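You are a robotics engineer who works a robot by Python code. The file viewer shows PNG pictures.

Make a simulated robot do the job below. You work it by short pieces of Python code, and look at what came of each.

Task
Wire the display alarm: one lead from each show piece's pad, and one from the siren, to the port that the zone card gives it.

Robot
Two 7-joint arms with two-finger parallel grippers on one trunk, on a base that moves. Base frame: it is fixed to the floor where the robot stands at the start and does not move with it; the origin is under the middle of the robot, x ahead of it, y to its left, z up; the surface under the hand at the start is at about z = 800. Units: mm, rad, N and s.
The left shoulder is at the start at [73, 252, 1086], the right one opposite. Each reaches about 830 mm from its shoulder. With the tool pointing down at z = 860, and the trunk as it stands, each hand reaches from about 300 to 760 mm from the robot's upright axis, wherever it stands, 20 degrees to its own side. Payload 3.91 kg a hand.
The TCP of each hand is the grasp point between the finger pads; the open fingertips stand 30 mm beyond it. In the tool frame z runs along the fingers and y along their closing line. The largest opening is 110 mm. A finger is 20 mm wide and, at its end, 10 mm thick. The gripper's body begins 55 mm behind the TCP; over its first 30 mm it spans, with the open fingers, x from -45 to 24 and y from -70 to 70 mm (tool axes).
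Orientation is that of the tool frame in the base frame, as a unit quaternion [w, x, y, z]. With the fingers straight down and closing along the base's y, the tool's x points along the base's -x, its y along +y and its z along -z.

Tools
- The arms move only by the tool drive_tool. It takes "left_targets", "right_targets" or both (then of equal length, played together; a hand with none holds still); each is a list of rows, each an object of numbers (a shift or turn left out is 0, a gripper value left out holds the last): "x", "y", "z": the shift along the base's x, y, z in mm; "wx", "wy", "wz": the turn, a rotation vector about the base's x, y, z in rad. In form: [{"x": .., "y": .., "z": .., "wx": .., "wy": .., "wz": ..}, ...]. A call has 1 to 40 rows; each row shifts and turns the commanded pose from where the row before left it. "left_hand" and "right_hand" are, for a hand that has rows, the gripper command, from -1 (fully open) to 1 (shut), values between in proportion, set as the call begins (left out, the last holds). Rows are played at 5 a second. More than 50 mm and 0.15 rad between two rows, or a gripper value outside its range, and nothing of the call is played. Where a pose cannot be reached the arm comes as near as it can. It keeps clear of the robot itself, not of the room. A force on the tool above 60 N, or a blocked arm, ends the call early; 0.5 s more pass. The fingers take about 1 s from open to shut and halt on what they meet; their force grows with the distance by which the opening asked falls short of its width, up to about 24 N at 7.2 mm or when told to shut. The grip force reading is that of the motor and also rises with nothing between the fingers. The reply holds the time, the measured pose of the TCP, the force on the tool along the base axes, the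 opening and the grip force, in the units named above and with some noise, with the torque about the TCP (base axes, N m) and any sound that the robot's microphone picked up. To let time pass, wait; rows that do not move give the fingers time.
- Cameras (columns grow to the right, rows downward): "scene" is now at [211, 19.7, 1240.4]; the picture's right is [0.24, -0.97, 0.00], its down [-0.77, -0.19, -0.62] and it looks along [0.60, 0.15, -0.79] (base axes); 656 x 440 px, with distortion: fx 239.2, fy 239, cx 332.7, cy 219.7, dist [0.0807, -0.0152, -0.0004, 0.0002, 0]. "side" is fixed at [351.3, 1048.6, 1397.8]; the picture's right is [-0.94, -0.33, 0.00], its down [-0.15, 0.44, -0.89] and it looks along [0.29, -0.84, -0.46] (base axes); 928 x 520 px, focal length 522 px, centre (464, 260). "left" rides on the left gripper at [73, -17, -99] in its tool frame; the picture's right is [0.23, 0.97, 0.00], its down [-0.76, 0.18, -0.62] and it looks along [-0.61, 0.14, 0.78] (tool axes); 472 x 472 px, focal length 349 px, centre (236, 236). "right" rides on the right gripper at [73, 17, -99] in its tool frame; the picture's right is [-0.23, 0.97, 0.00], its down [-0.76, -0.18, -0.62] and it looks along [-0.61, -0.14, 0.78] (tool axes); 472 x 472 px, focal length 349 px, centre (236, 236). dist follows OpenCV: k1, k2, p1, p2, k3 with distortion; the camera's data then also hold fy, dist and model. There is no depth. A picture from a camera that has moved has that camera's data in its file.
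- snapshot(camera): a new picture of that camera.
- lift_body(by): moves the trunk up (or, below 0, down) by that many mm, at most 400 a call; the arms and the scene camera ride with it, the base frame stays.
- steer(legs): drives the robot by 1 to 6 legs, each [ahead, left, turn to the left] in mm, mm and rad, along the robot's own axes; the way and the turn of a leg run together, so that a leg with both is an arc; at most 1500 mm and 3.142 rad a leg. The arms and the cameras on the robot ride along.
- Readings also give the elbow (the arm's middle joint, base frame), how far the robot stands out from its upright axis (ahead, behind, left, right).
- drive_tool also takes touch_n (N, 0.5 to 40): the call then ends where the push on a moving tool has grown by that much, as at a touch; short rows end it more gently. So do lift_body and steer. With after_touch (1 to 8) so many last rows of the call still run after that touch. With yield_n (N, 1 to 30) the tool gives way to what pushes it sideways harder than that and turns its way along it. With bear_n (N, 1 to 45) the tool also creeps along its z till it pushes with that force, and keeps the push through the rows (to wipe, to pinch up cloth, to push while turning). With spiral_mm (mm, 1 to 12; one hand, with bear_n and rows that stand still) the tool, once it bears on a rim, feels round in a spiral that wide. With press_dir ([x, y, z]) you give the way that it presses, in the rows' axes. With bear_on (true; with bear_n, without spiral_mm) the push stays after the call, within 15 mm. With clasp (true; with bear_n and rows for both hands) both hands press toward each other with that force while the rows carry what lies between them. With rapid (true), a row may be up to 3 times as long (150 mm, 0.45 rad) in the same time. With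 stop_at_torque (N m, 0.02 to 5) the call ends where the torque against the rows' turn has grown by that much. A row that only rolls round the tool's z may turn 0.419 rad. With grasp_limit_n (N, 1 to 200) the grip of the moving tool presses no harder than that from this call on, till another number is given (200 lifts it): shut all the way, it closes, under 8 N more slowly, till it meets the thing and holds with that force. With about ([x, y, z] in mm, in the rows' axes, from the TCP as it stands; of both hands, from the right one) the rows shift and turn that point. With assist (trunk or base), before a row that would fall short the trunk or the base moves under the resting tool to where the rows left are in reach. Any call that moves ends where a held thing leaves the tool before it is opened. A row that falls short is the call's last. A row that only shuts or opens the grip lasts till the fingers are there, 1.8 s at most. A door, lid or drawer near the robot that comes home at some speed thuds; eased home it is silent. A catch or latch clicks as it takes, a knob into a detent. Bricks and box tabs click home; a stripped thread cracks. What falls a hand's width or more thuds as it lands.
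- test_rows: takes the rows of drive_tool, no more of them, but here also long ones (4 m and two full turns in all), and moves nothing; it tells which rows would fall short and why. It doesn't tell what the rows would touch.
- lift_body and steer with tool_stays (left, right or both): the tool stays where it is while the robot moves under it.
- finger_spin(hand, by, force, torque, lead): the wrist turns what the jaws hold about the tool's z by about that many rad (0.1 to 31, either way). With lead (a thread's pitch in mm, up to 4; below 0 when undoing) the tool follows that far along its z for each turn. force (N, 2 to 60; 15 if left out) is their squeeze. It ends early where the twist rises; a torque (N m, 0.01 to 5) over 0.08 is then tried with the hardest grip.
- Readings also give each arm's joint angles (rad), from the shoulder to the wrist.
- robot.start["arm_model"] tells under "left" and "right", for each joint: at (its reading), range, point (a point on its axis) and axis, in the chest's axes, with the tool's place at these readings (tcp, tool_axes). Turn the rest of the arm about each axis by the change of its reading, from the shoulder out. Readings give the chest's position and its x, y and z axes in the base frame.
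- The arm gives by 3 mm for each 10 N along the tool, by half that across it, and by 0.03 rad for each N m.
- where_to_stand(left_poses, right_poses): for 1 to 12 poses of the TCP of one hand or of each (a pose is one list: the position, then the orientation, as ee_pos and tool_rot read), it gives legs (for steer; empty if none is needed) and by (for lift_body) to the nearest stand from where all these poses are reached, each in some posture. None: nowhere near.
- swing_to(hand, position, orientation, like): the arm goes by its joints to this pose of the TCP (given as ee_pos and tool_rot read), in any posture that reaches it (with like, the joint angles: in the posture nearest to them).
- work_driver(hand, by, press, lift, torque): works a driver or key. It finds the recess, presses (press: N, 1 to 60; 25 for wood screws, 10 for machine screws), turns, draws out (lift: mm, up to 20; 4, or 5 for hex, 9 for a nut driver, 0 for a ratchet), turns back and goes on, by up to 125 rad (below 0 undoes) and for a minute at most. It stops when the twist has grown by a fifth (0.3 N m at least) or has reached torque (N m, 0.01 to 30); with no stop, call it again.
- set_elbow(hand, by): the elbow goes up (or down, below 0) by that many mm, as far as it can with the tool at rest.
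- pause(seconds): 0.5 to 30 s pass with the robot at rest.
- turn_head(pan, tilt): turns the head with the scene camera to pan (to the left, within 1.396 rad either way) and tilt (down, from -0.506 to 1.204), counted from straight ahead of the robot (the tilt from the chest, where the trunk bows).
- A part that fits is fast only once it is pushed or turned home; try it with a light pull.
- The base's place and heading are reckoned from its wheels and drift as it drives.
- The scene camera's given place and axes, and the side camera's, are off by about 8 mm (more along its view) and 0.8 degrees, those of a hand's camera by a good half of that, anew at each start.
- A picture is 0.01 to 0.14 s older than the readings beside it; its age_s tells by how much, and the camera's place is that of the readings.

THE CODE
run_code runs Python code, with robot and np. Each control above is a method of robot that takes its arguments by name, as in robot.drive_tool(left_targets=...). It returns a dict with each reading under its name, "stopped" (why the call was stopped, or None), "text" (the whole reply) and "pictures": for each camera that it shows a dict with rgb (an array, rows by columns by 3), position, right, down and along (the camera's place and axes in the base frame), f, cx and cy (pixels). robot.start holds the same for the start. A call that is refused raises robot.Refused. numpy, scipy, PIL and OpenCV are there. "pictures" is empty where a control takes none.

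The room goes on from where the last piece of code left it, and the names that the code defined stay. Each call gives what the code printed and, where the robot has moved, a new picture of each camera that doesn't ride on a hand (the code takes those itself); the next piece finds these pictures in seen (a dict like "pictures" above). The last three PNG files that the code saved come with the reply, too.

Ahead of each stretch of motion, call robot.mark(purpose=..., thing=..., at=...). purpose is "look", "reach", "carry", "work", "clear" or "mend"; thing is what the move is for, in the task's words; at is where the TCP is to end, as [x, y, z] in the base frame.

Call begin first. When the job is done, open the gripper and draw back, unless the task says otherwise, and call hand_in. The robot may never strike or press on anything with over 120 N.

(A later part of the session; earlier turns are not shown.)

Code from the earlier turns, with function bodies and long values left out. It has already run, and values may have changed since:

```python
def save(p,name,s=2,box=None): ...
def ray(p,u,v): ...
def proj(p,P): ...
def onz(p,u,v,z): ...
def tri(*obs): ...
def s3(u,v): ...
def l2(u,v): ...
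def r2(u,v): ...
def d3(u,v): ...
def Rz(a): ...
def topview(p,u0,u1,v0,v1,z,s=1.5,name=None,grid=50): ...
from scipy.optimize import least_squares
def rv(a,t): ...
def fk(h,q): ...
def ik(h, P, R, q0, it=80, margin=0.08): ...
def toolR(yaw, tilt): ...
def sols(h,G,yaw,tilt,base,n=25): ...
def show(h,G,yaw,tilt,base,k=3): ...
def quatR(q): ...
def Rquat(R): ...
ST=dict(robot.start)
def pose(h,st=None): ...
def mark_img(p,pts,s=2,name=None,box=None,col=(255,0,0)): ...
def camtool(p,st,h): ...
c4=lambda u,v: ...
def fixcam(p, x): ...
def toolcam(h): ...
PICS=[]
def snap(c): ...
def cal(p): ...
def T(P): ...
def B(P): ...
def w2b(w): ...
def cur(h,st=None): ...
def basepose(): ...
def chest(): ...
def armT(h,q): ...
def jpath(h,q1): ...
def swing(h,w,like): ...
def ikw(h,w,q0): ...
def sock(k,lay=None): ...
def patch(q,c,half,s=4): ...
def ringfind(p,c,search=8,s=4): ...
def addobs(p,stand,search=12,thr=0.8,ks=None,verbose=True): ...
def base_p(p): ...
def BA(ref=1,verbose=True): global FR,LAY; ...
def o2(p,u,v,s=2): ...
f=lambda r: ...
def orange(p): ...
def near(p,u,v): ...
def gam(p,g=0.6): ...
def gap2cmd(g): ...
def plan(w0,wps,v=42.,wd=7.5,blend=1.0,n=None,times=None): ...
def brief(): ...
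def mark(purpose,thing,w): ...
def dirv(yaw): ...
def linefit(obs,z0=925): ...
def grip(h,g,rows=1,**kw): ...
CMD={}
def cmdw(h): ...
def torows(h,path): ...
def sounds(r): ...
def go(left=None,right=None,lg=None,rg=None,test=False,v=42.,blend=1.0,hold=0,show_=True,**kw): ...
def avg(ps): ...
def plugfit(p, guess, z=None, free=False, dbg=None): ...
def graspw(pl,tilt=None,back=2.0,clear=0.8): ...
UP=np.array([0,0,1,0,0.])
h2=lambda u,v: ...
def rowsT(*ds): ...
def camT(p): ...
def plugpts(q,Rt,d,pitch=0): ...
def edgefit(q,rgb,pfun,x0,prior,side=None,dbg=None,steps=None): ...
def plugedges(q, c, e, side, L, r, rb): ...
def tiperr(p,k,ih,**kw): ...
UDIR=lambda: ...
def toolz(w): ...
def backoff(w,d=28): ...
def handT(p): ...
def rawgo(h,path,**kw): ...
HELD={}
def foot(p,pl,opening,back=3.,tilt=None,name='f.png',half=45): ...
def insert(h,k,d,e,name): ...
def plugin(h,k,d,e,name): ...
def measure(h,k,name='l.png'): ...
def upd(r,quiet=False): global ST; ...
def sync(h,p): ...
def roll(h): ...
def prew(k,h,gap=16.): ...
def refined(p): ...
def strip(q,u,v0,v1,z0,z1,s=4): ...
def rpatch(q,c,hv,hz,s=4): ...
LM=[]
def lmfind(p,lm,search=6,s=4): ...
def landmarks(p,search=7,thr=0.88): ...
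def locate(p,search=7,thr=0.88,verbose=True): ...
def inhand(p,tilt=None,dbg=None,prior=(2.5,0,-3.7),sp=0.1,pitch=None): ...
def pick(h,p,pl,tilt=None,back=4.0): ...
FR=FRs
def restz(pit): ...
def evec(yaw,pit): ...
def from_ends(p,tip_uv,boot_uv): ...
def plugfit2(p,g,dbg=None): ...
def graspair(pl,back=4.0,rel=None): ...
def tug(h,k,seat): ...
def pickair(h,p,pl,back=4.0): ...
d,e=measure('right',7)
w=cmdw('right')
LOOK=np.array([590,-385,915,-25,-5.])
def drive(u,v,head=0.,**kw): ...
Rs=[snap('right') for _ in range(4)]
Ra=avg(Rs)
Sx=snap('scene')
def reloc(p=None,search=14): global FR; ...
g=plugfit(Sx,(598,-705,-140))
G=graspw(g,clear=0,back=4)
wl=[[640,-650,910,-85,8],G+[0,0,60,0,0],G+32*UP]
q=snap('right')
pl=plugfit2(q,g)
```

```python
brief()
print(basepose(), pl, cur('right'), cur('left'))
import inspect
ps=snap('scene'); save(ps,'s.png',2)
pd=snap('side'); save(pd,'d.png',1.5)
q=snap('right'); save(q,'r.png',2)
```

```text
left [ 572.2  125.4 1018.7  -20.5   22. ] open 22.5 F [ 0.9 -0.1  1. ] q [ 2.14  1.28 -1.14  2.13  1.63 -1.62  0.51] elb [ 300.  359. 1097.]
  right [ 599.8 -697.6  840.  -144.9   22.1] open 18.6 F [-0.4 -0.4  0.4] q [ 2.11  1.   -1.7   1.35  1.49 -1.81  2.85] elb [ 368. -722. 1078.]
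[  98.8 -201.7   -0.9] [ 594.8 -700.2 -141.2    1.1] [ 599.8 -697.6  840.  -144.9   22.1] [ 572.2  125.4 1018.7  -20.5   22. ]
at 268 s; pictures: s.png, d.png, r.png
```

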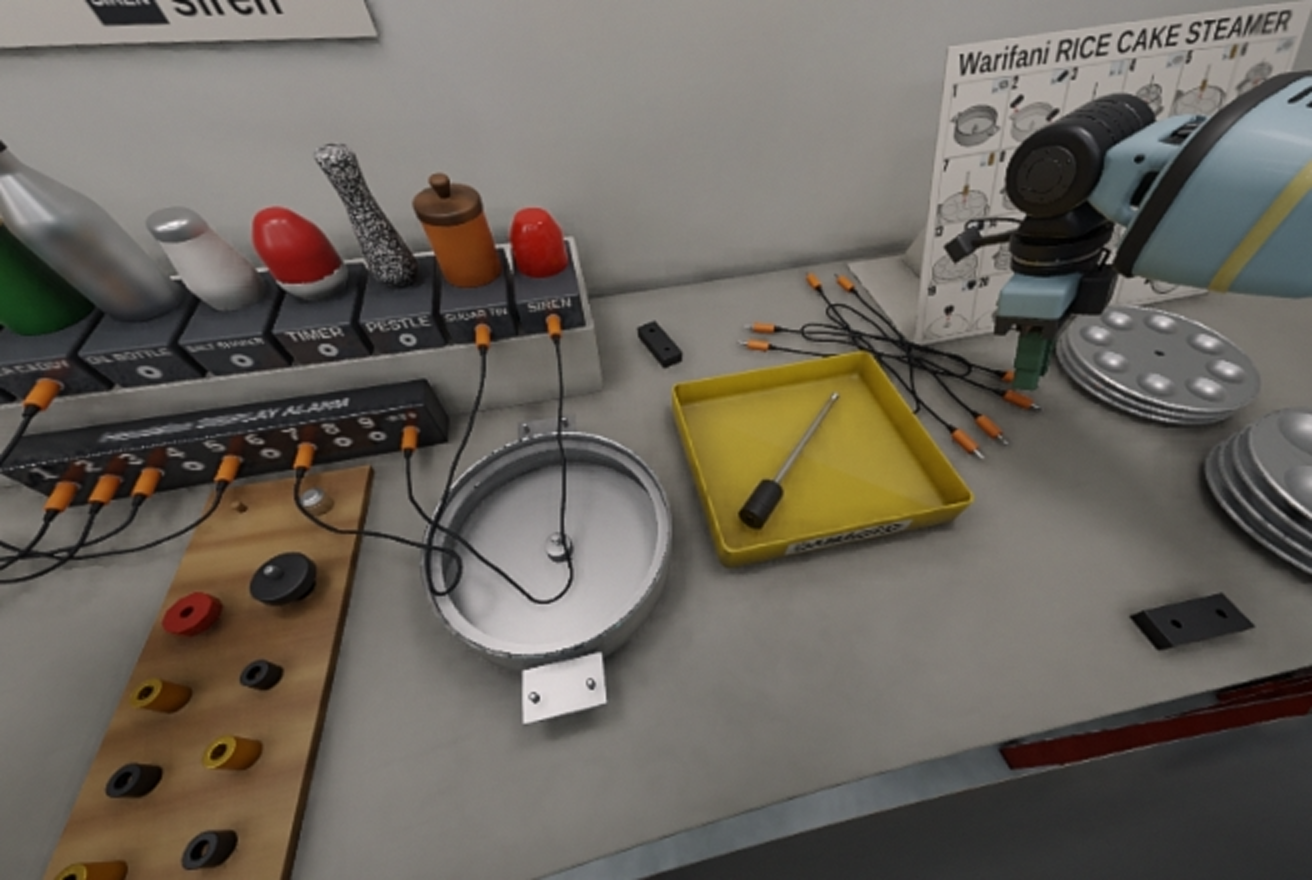

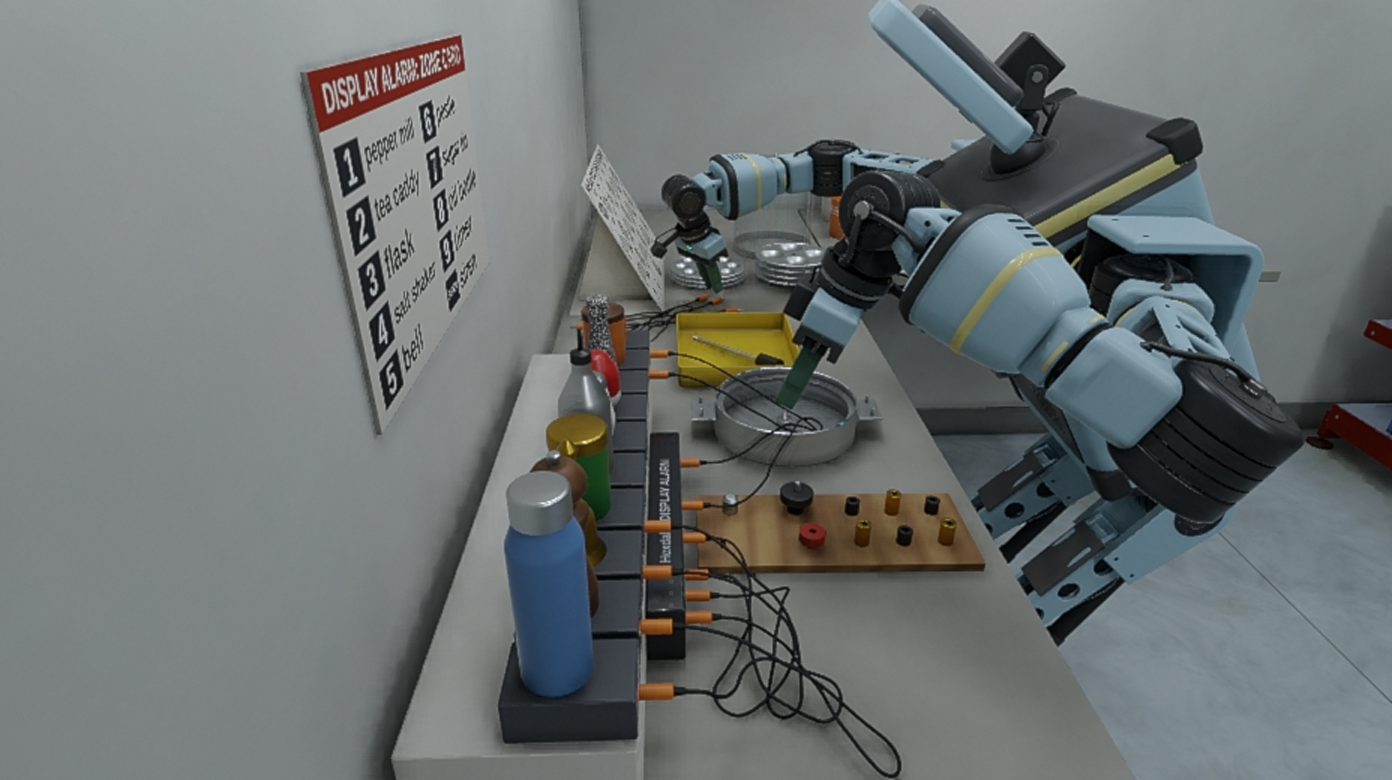

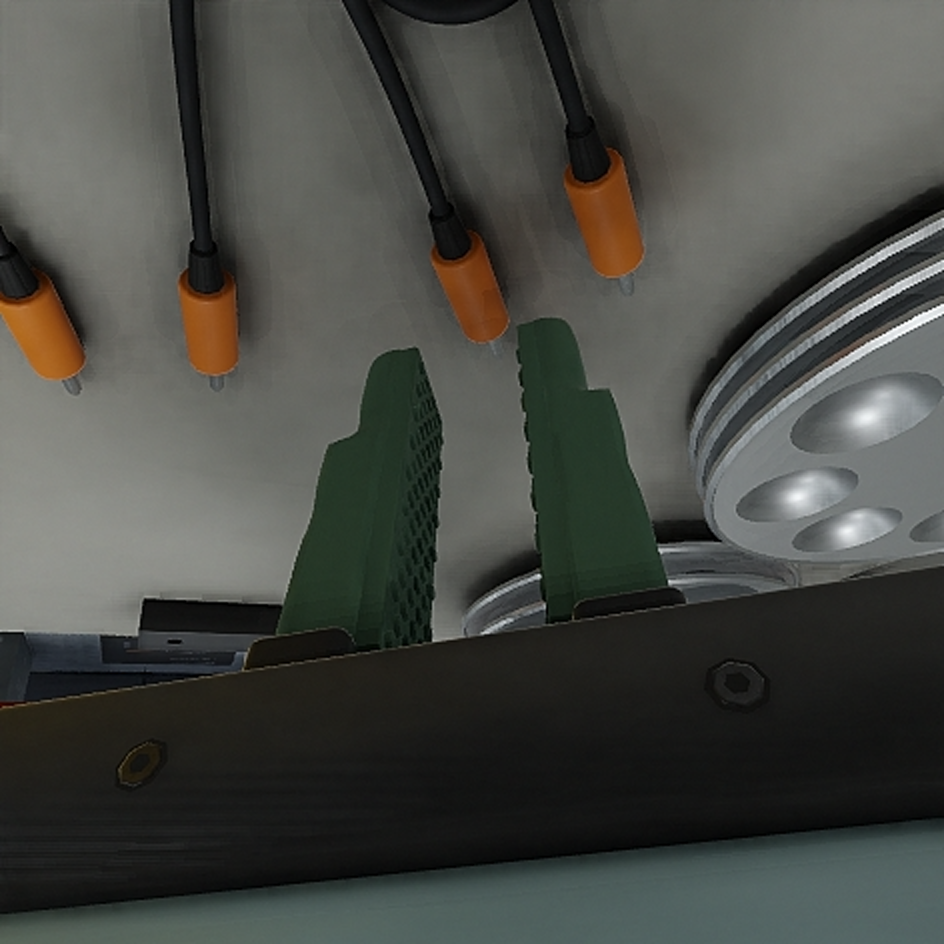

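```python
mark('reach','lead for the pestle',graspw(pl,clear=0,back=4))
q2=pick('right',q,pl)
print(HELD.get('right'))
brief()
if q2 is not None: save(gam(q2,0.7),'r.png',2)
```

```text
stop: stopped in row 6 (right hand): the force on the tool changed by as much as was asked; the commanded pose now l
  touch at [ 599.7 -699.   809.4 -141.4   21.9] planned [ 599.4 -698.3  809.5 -141.2   22. ]
  right open 10.6 grip 24.4 F [ 0.  -0.5 -0.1] t 271.3
  in hand [ 4.89 -0.34 -3.69] pitch 1.7 tip [31.48 -0.34 -2.9 ] rms 0.31
{'mid': array([ 4.9, -0.3, -3.7]), 'pitch': np.float64(1.6903950304474722), 'tip': array([31.5, -0.3, -2.9]), 'tilt': 22.0}
  left [ 572.3  125.3 1018.8  -20.5   22. ] open 22.5 F [ 0.1 -1.1 -0.9] q [ 2.13  1.29 -1.14  2.13  1.63 -1.62  0.51] elb [ 300.  360. 1099.]
  right [ 598.8 -697.5  809.8 -141.4   21.9] open 10.6 F [ 0.  -0.5 -0.1] q [ 2.06  0.99 -1.73  1.35  1.46 -1.73  2.81] elb [ 367. -719. 1069.]
at 271 s; pictures: scene, side, ih.png, r.png
```

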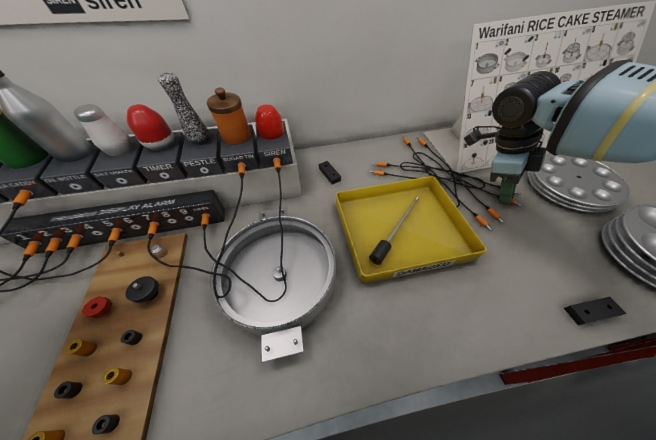

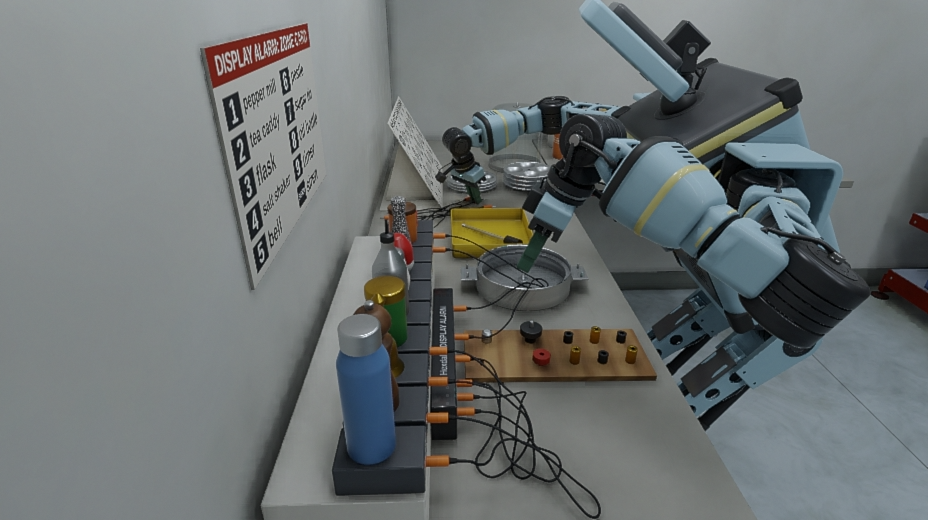

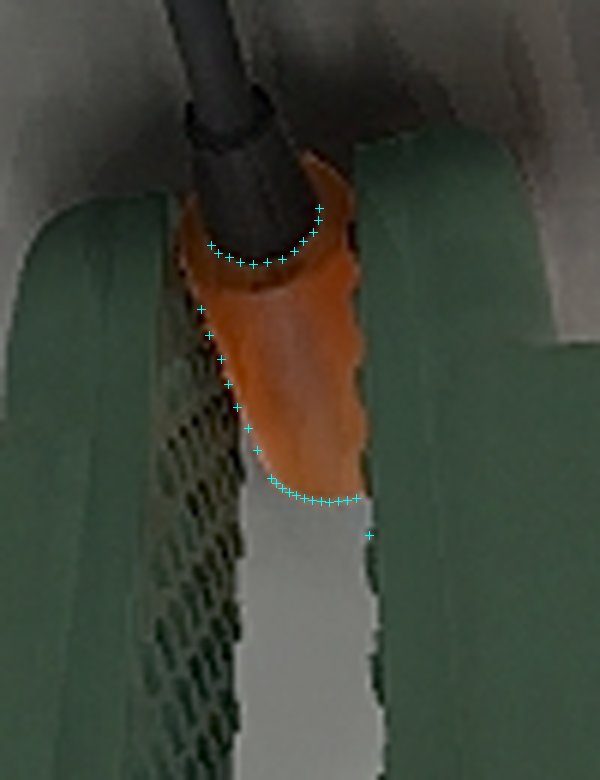

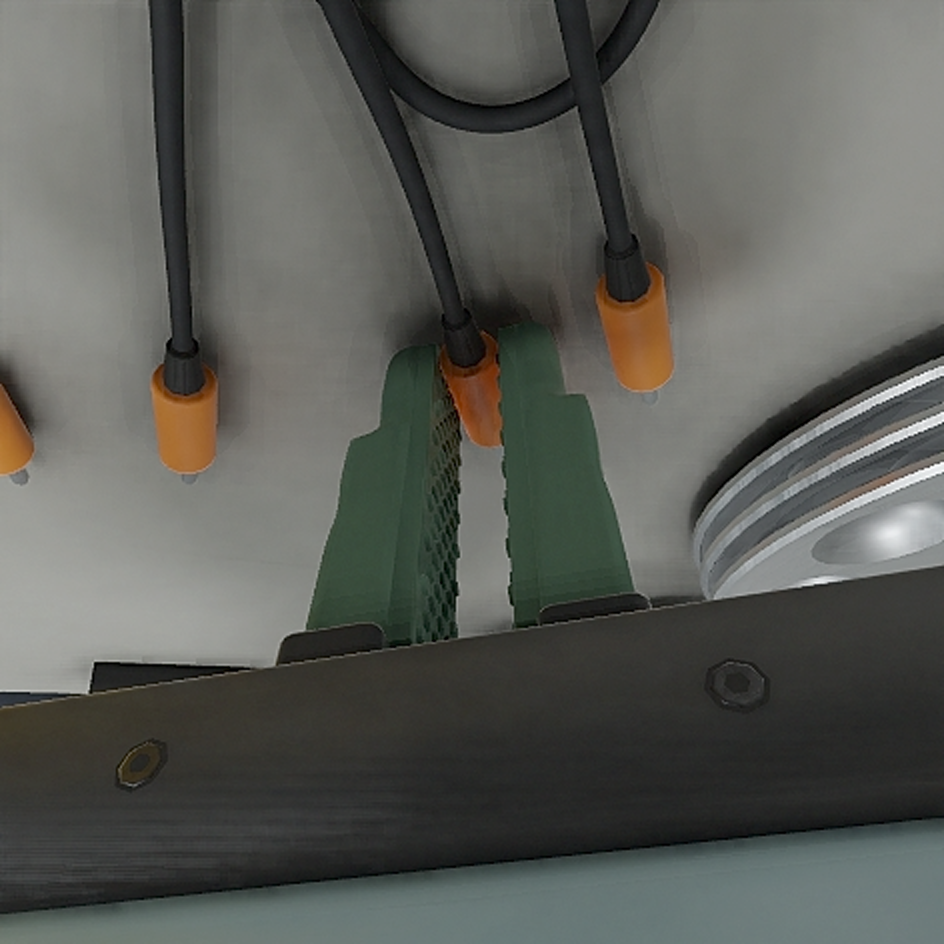

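```python
W=[[606,-685,870,-141,24],[615,-655,980,-130,32],[595,-630,1100,-105,42]]
r=go(right=W,v=22,blend=1.5,test=True)
if 'short' not in r['text'] or 'none' in r['text'].lower() or 'all' in r['text'].lower(): print('ok?')
```

```text
18 rows: every row is in reach
ok?
at 272 s; pictures: scene, side
```

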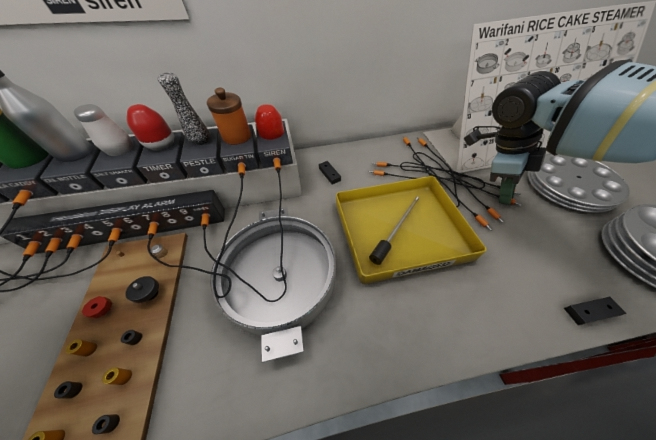

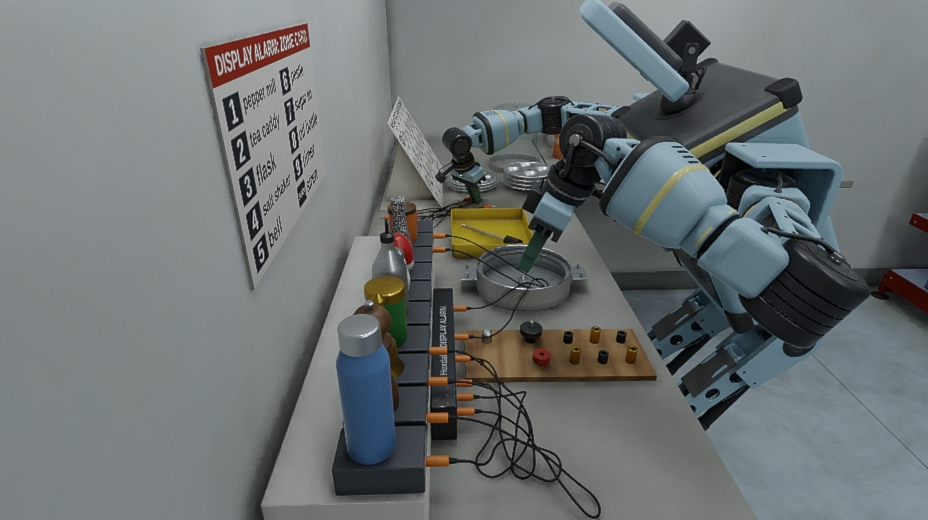

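```python
mark('carry','lead for the pestle',W[-1])
go(right=W,v=22,blend=1.5)
ps=snap('scene'); save(gam(ps,0.8),'s.png',4,(330,40,620,290))
pd=snap('side'); save(gam(pd,0.8),'d.png',4,(370,60,600,280))
q=snap('right'); save(gam(q,0.7),'r.png',2)
```

```text
left [ 572.3  125.3 1018.8  -20.5   22. ] open 22.5 F [-0.8  1.  -0.1] q [ 2.13  1.29 -1.14  2.13  1.63 -1.62  0.51] elb [ 300.  358. 1099.]
  right [ 595.3 -630.6 1097.3 -105.1   41.8] open 10.6 F [ 0.4 -0.1 -0.2] q [ 2.92  0.68 -2.28  1.56  1.68 -2.02  2.35] elb [ 365. -647. 1266.]
at 276 s; pictures: scene, side, s.png, d.png, r.png
```

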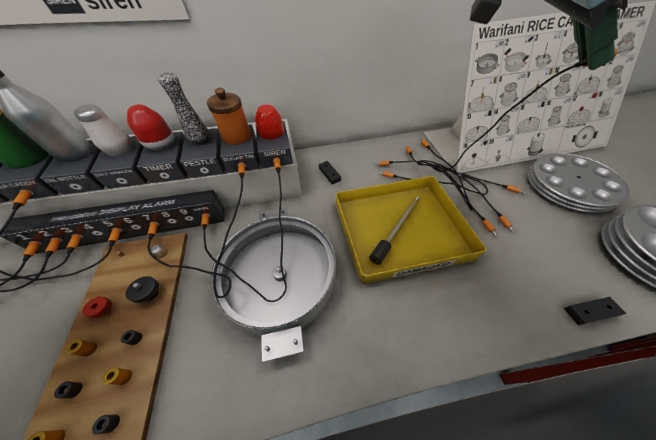

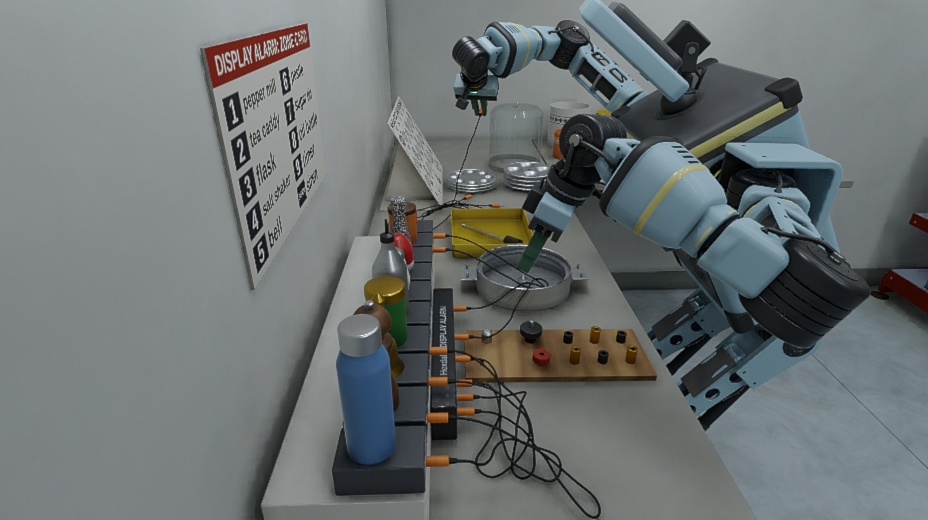

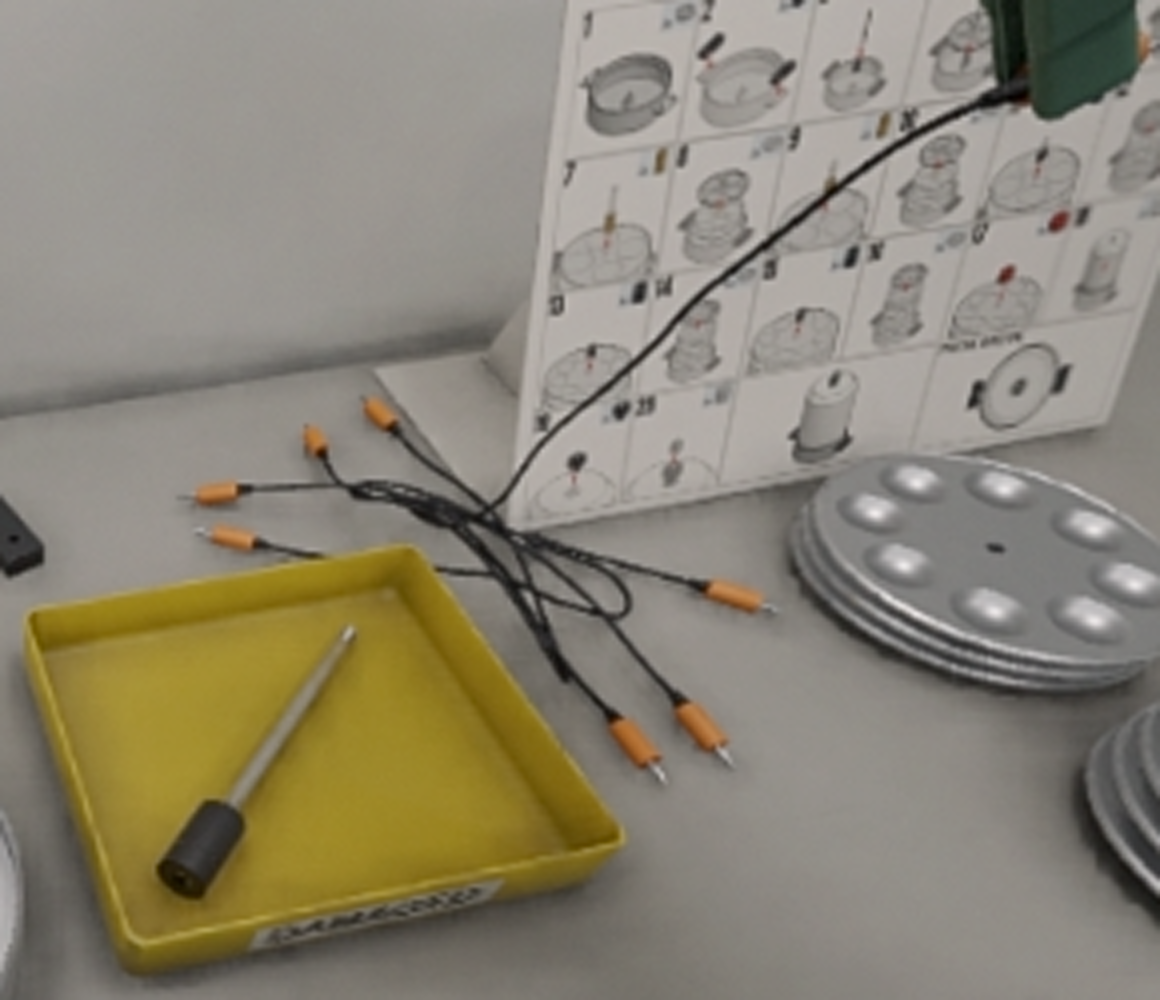

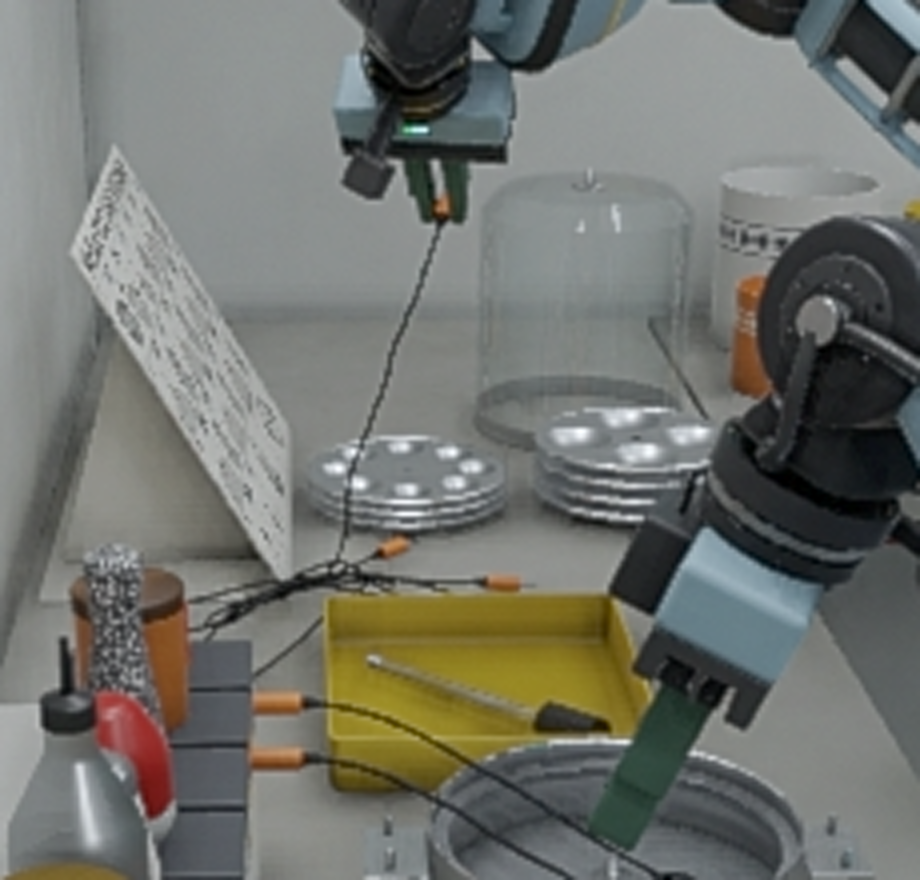

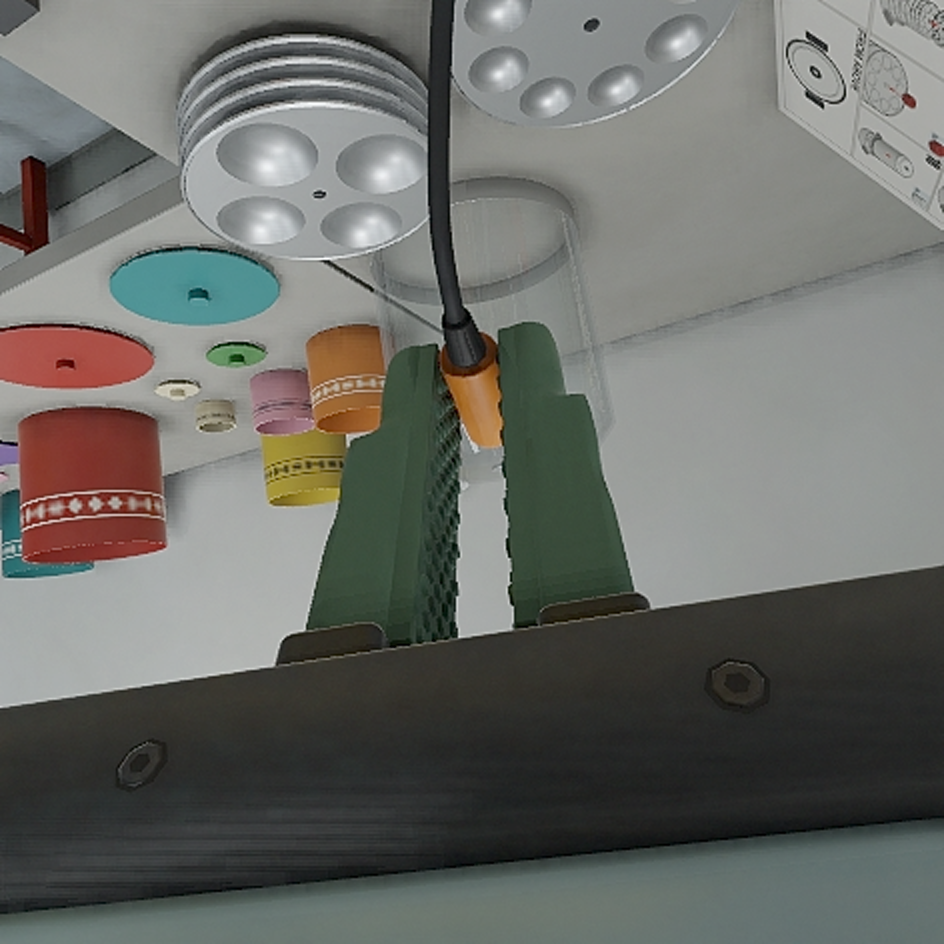

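```python
for W in ([[580,-625,1170,-75,48],[560,-620,1240,-40,52]],[[580,-625,1170,-75,48],[560,-620,1240,-40,52],[520,-610,1330,10,55]]):
    r=go(right=W,v=22,blend=1.5,test=True)
print([ (j['range']) for j in robot.start['arm_model']['right']['joints']] if 'joints' in robot.start['arm_model']['right'] else robot.start['arm_model']['right'].keys())
```

```text
12 rows: right hand would fall short: row 3, 4, 5, 6, 7, 8, 9, 10, 11 (row 3: joint 1, 6 at its end (1 is at the shoulder); short by 17.0 mm and 0.122 rad; another posture of the arm reaches the last pose; with assist the robot looks for a place from which the rows are in reach)
19 rows: right hand would fall short: row 3, 4, 5, 6, 7, 8, 9, 10, 11, 12, 13, 14, 15 (row 3: joint 1, 6 at its end (1 is at the shoulder); short by 16.0 mm and 0.105 rad; another posture of the arm reaches the last pose; with assist the robot looks for a place from which the rows are in reach)
dict_keys(['at', 'range', 'point', 'axis', 'slides', 'tcp', 'tool_axes'])
at 276 s; pictures: scene, side
```

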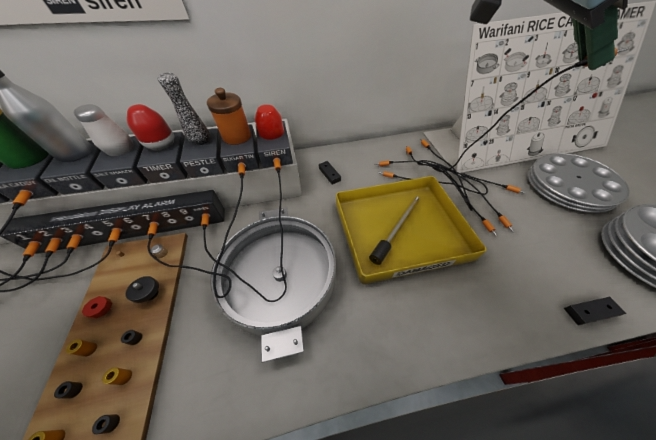

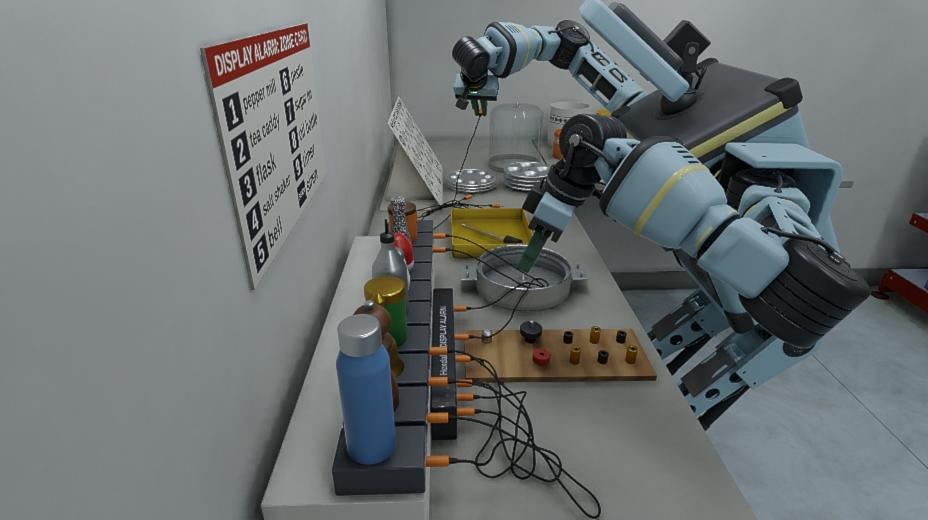

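```python
print(robot.start['arm_model']['right']['range'])
for W in ([[592,-630,1112,-60,44],[580,-625,1160,-10,50],[560,-615,1240,20,55]],
          [[592,-630,1105,-55,42],[580,-625,1140,0,48],[560,-615,1240,30,55]],
          [[592,-630,1105,-55,42],[580,-625,1140,0,48],[560,-615,1240,30,55],[520,-600,1340,40,60]]):
    r=go(right=W,v=26,blend=1.5,test=True)
```

```text
[[-1.15192, 2.96706], [-0.40143, 2.56563], [-2.56563, 2.56563], [0.03491, 2.51327], [-2.86234, 2.86234], [-2.00713, 2.00713], [-3.00197, 3.00197]]
20 rows: every row is in reach
22 rows: every row is in reach
26 rows: every row is in reach
at 276 s; pictures: scene, side
```

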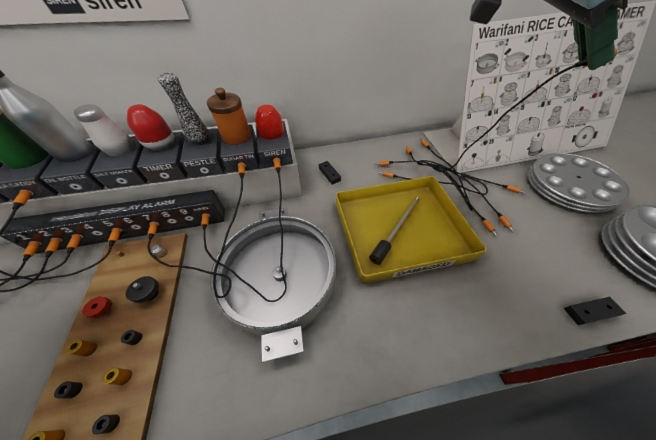

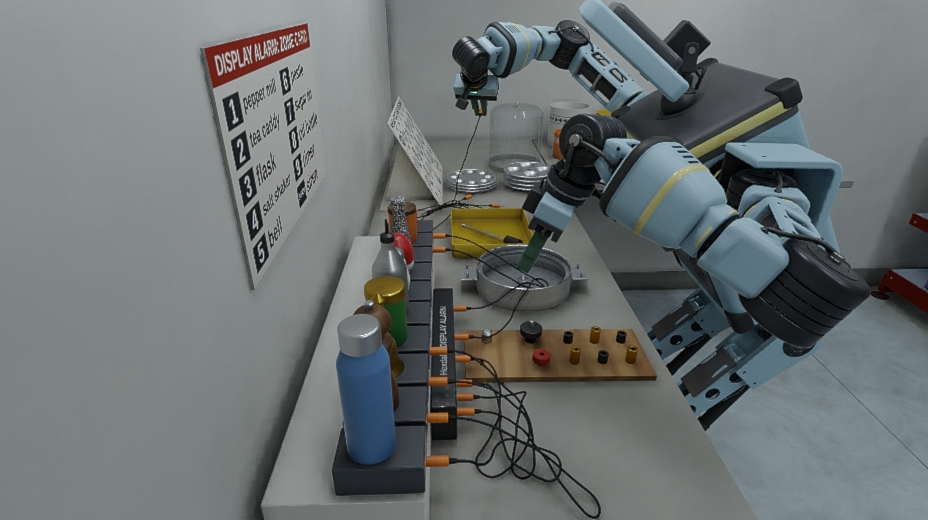

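```python
W=[[592,-630,1112,-60,44],[580,-625,1160,-10,50],[560,-615,1240,20,55]]
mark('carry','lead for the pestle',W[-1])
go(right=W,v=26,blend=1.5)
ps=snap('scene'); save(gam(ps,0.8),'s.png',4,(330,0,620,290))
pd=snap('side'); save(gam(pd,0.8),'d.png',4,(370,0,600,280))
q=snap('right'); save(gam(q,0.7),'r.png',2)
```

```text
left [ 572.4  125.4 1018.8  -20.5   22. ] open 22.5 F [0.5 0.5 1. ] q [ 2.13  1.28 -1.14  2.13  1.63 -1.62  0.51] elb [ 300.  360. 1097.]
  right [ 561.5 -615.2 1238.    19.7   55. ] open 10.6 F [1.3 0.  0.4] q [ 2.6   1.42 -1.14  1.89  1.77 -1.46  0.23] elb [ 225. -780. 1132.]
at 281 s; pictures: scene, side, s.png, d.png, r.png
```

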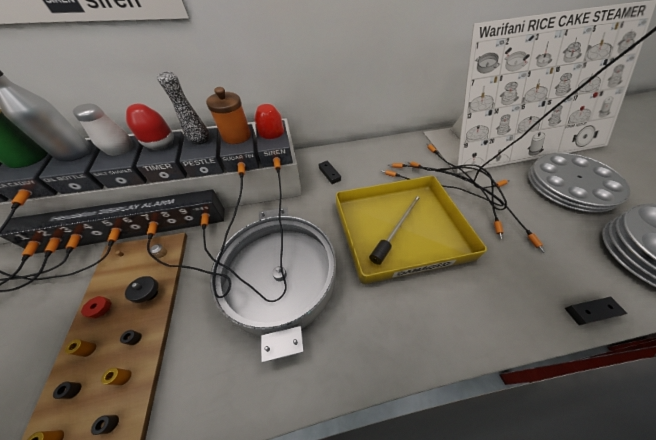

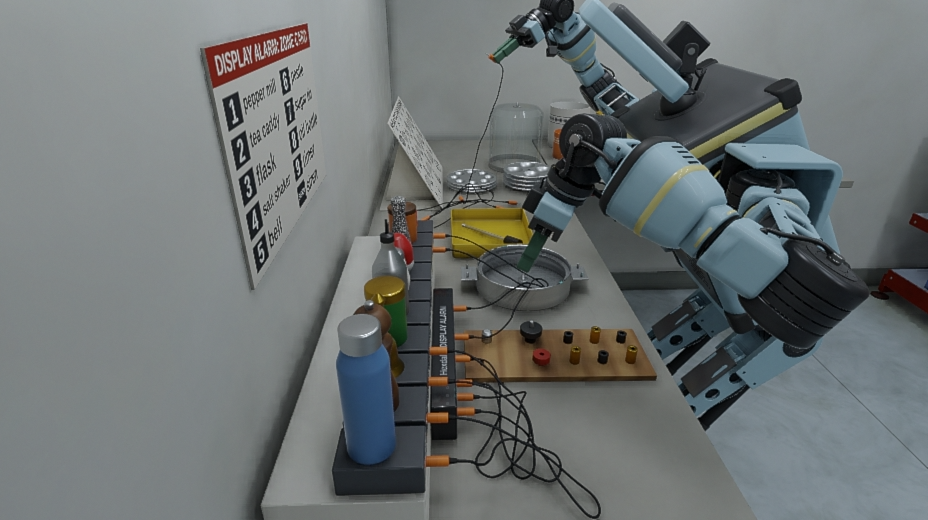

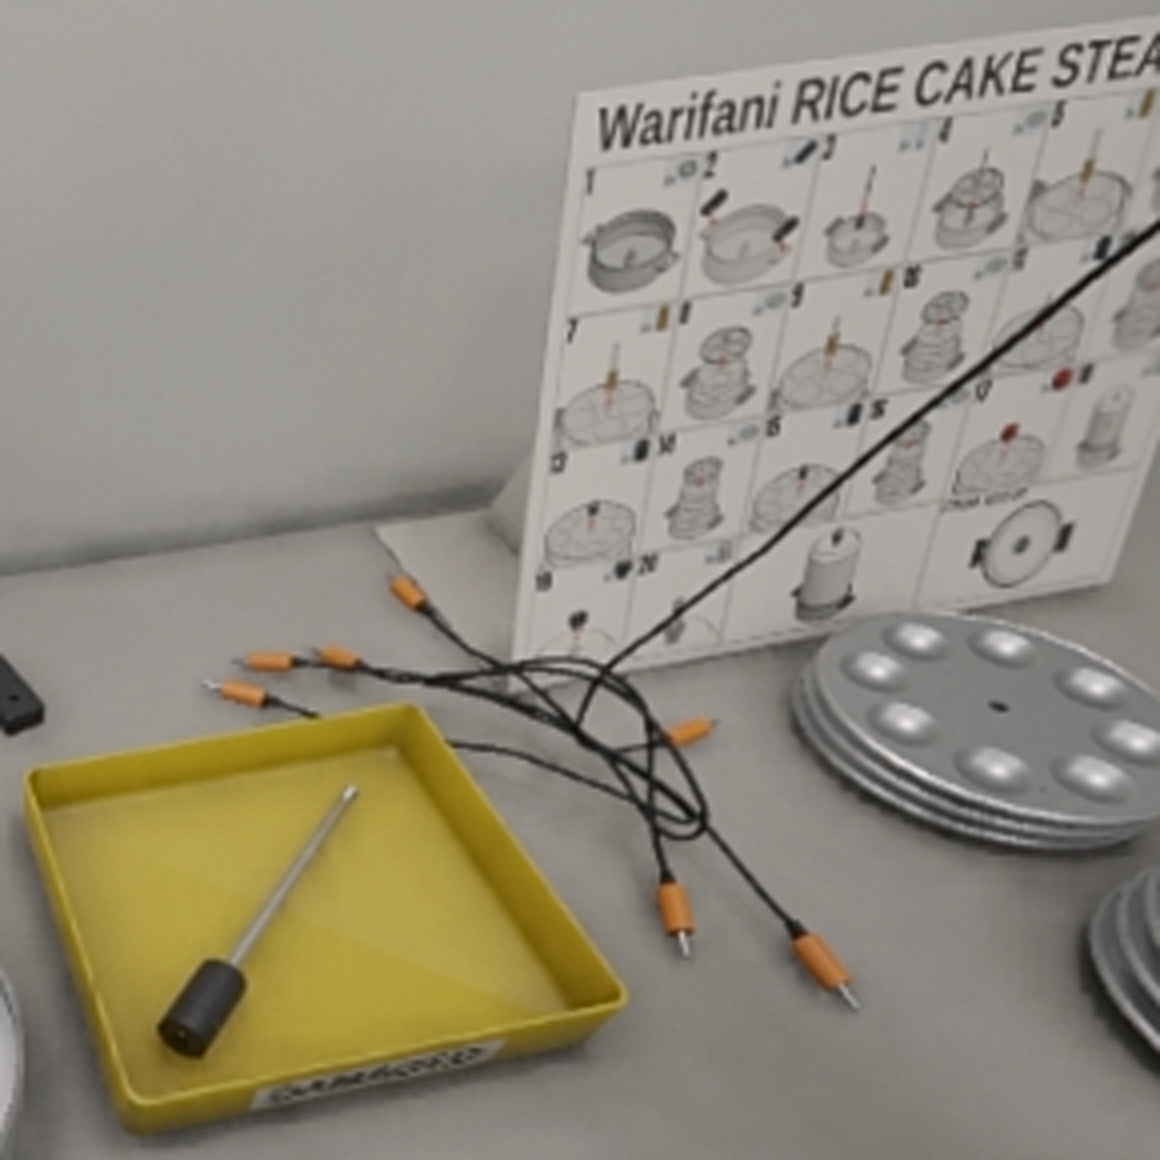

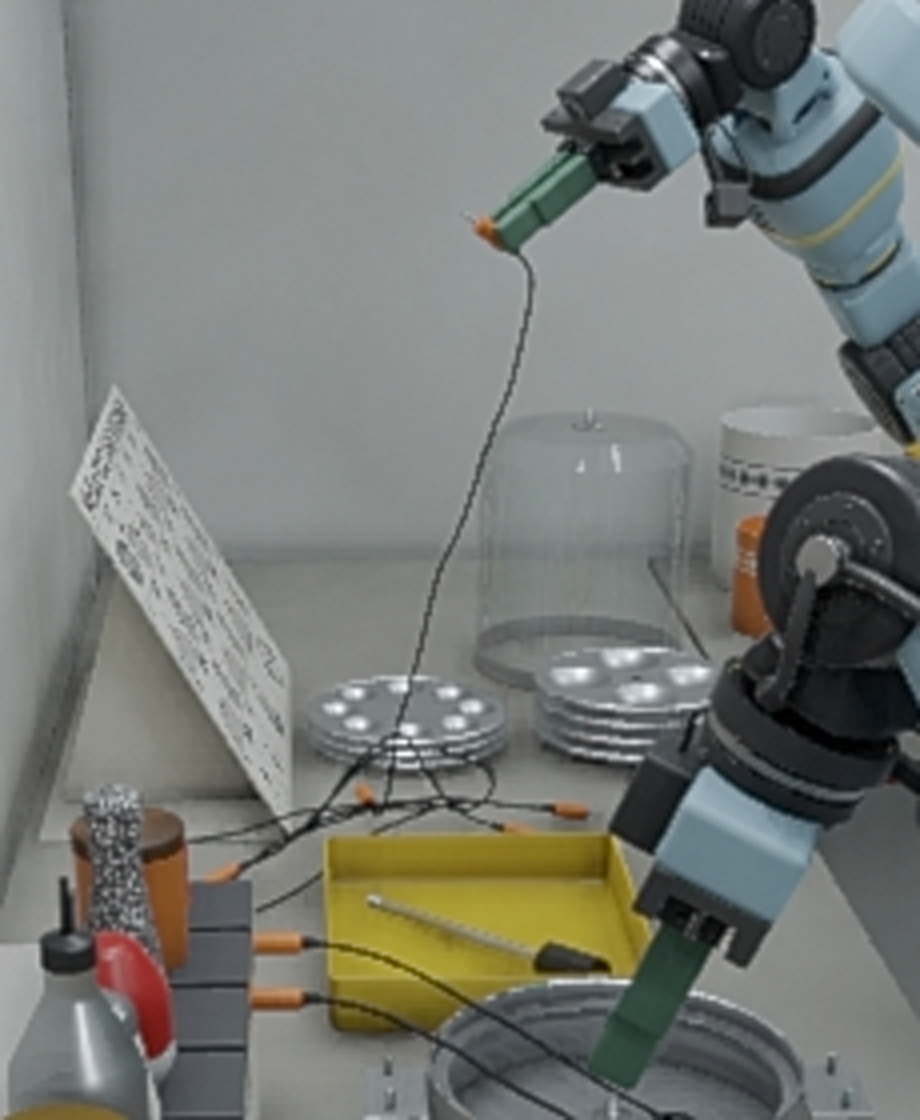

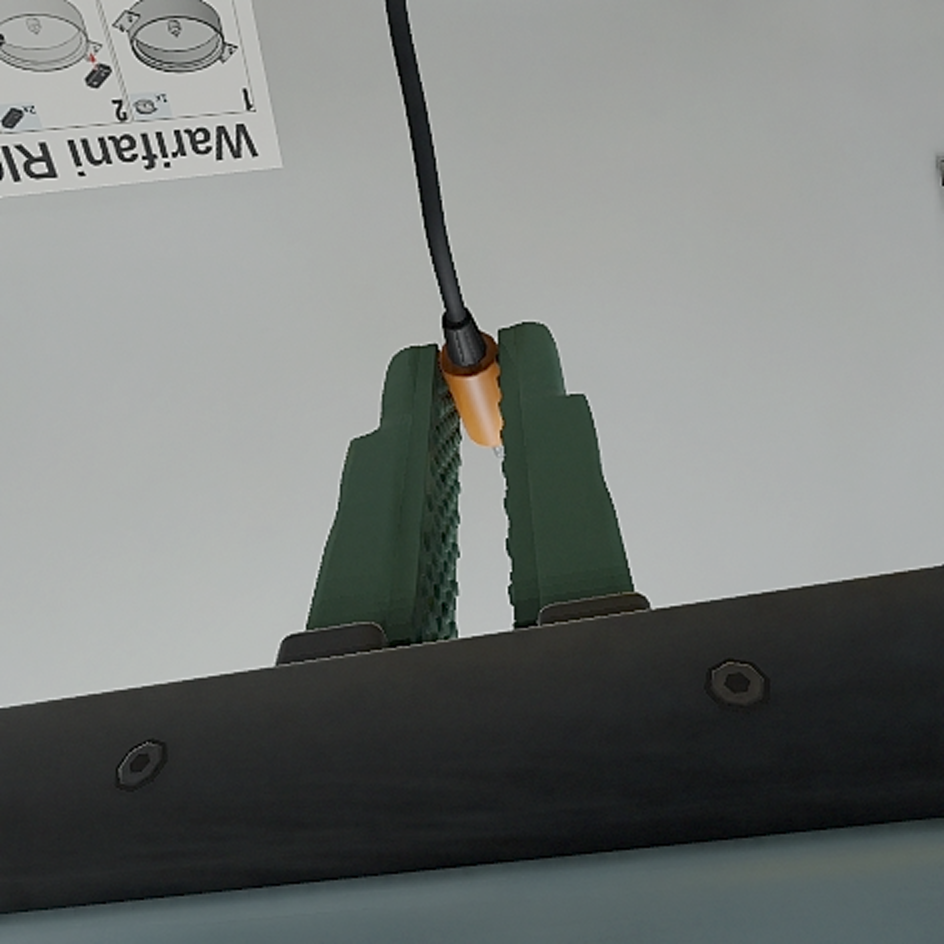

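```python
W=[[550,-612,1310,28,58],[535,-608,1385,35,62]]
r=go(right=W,v=20,blend=1.5,test=True)
if 'every row' in r['text']:
    mark('carry','lead for the pestle',W[-1])
    go(right=W,v=20,blend=1.5,hold=2)
    ps=snap('scene'); save(gam(ps,0.8),'s.png',4,(330,0,620,290))
    pd=snap('side'); save(gam(pd,0.8),'d.png',4,(370,0,600,280))
```

```text
11 rows: every row is in reach
  left [ 572.3  125.3 1018.8  -20.5   22. ] open 22.5 F [-0.8 -0.   0.3] q [ 2.13  1.28 -1.14  2.13  1.63 -1.62  0.51] elb [ 300.  360. 1097.]
  right [ 535.3 -608.6 1383.9   34.8   61.6] open 10.6 F [ 0.9  0.1 -0.2] q [ 2.77  1.13 -0.96  1.41  1.92 -1.7  -0.01] elb [ 281. -743. 1195.]
at 284 s; pictures: scene, side, s.png, d.png
```

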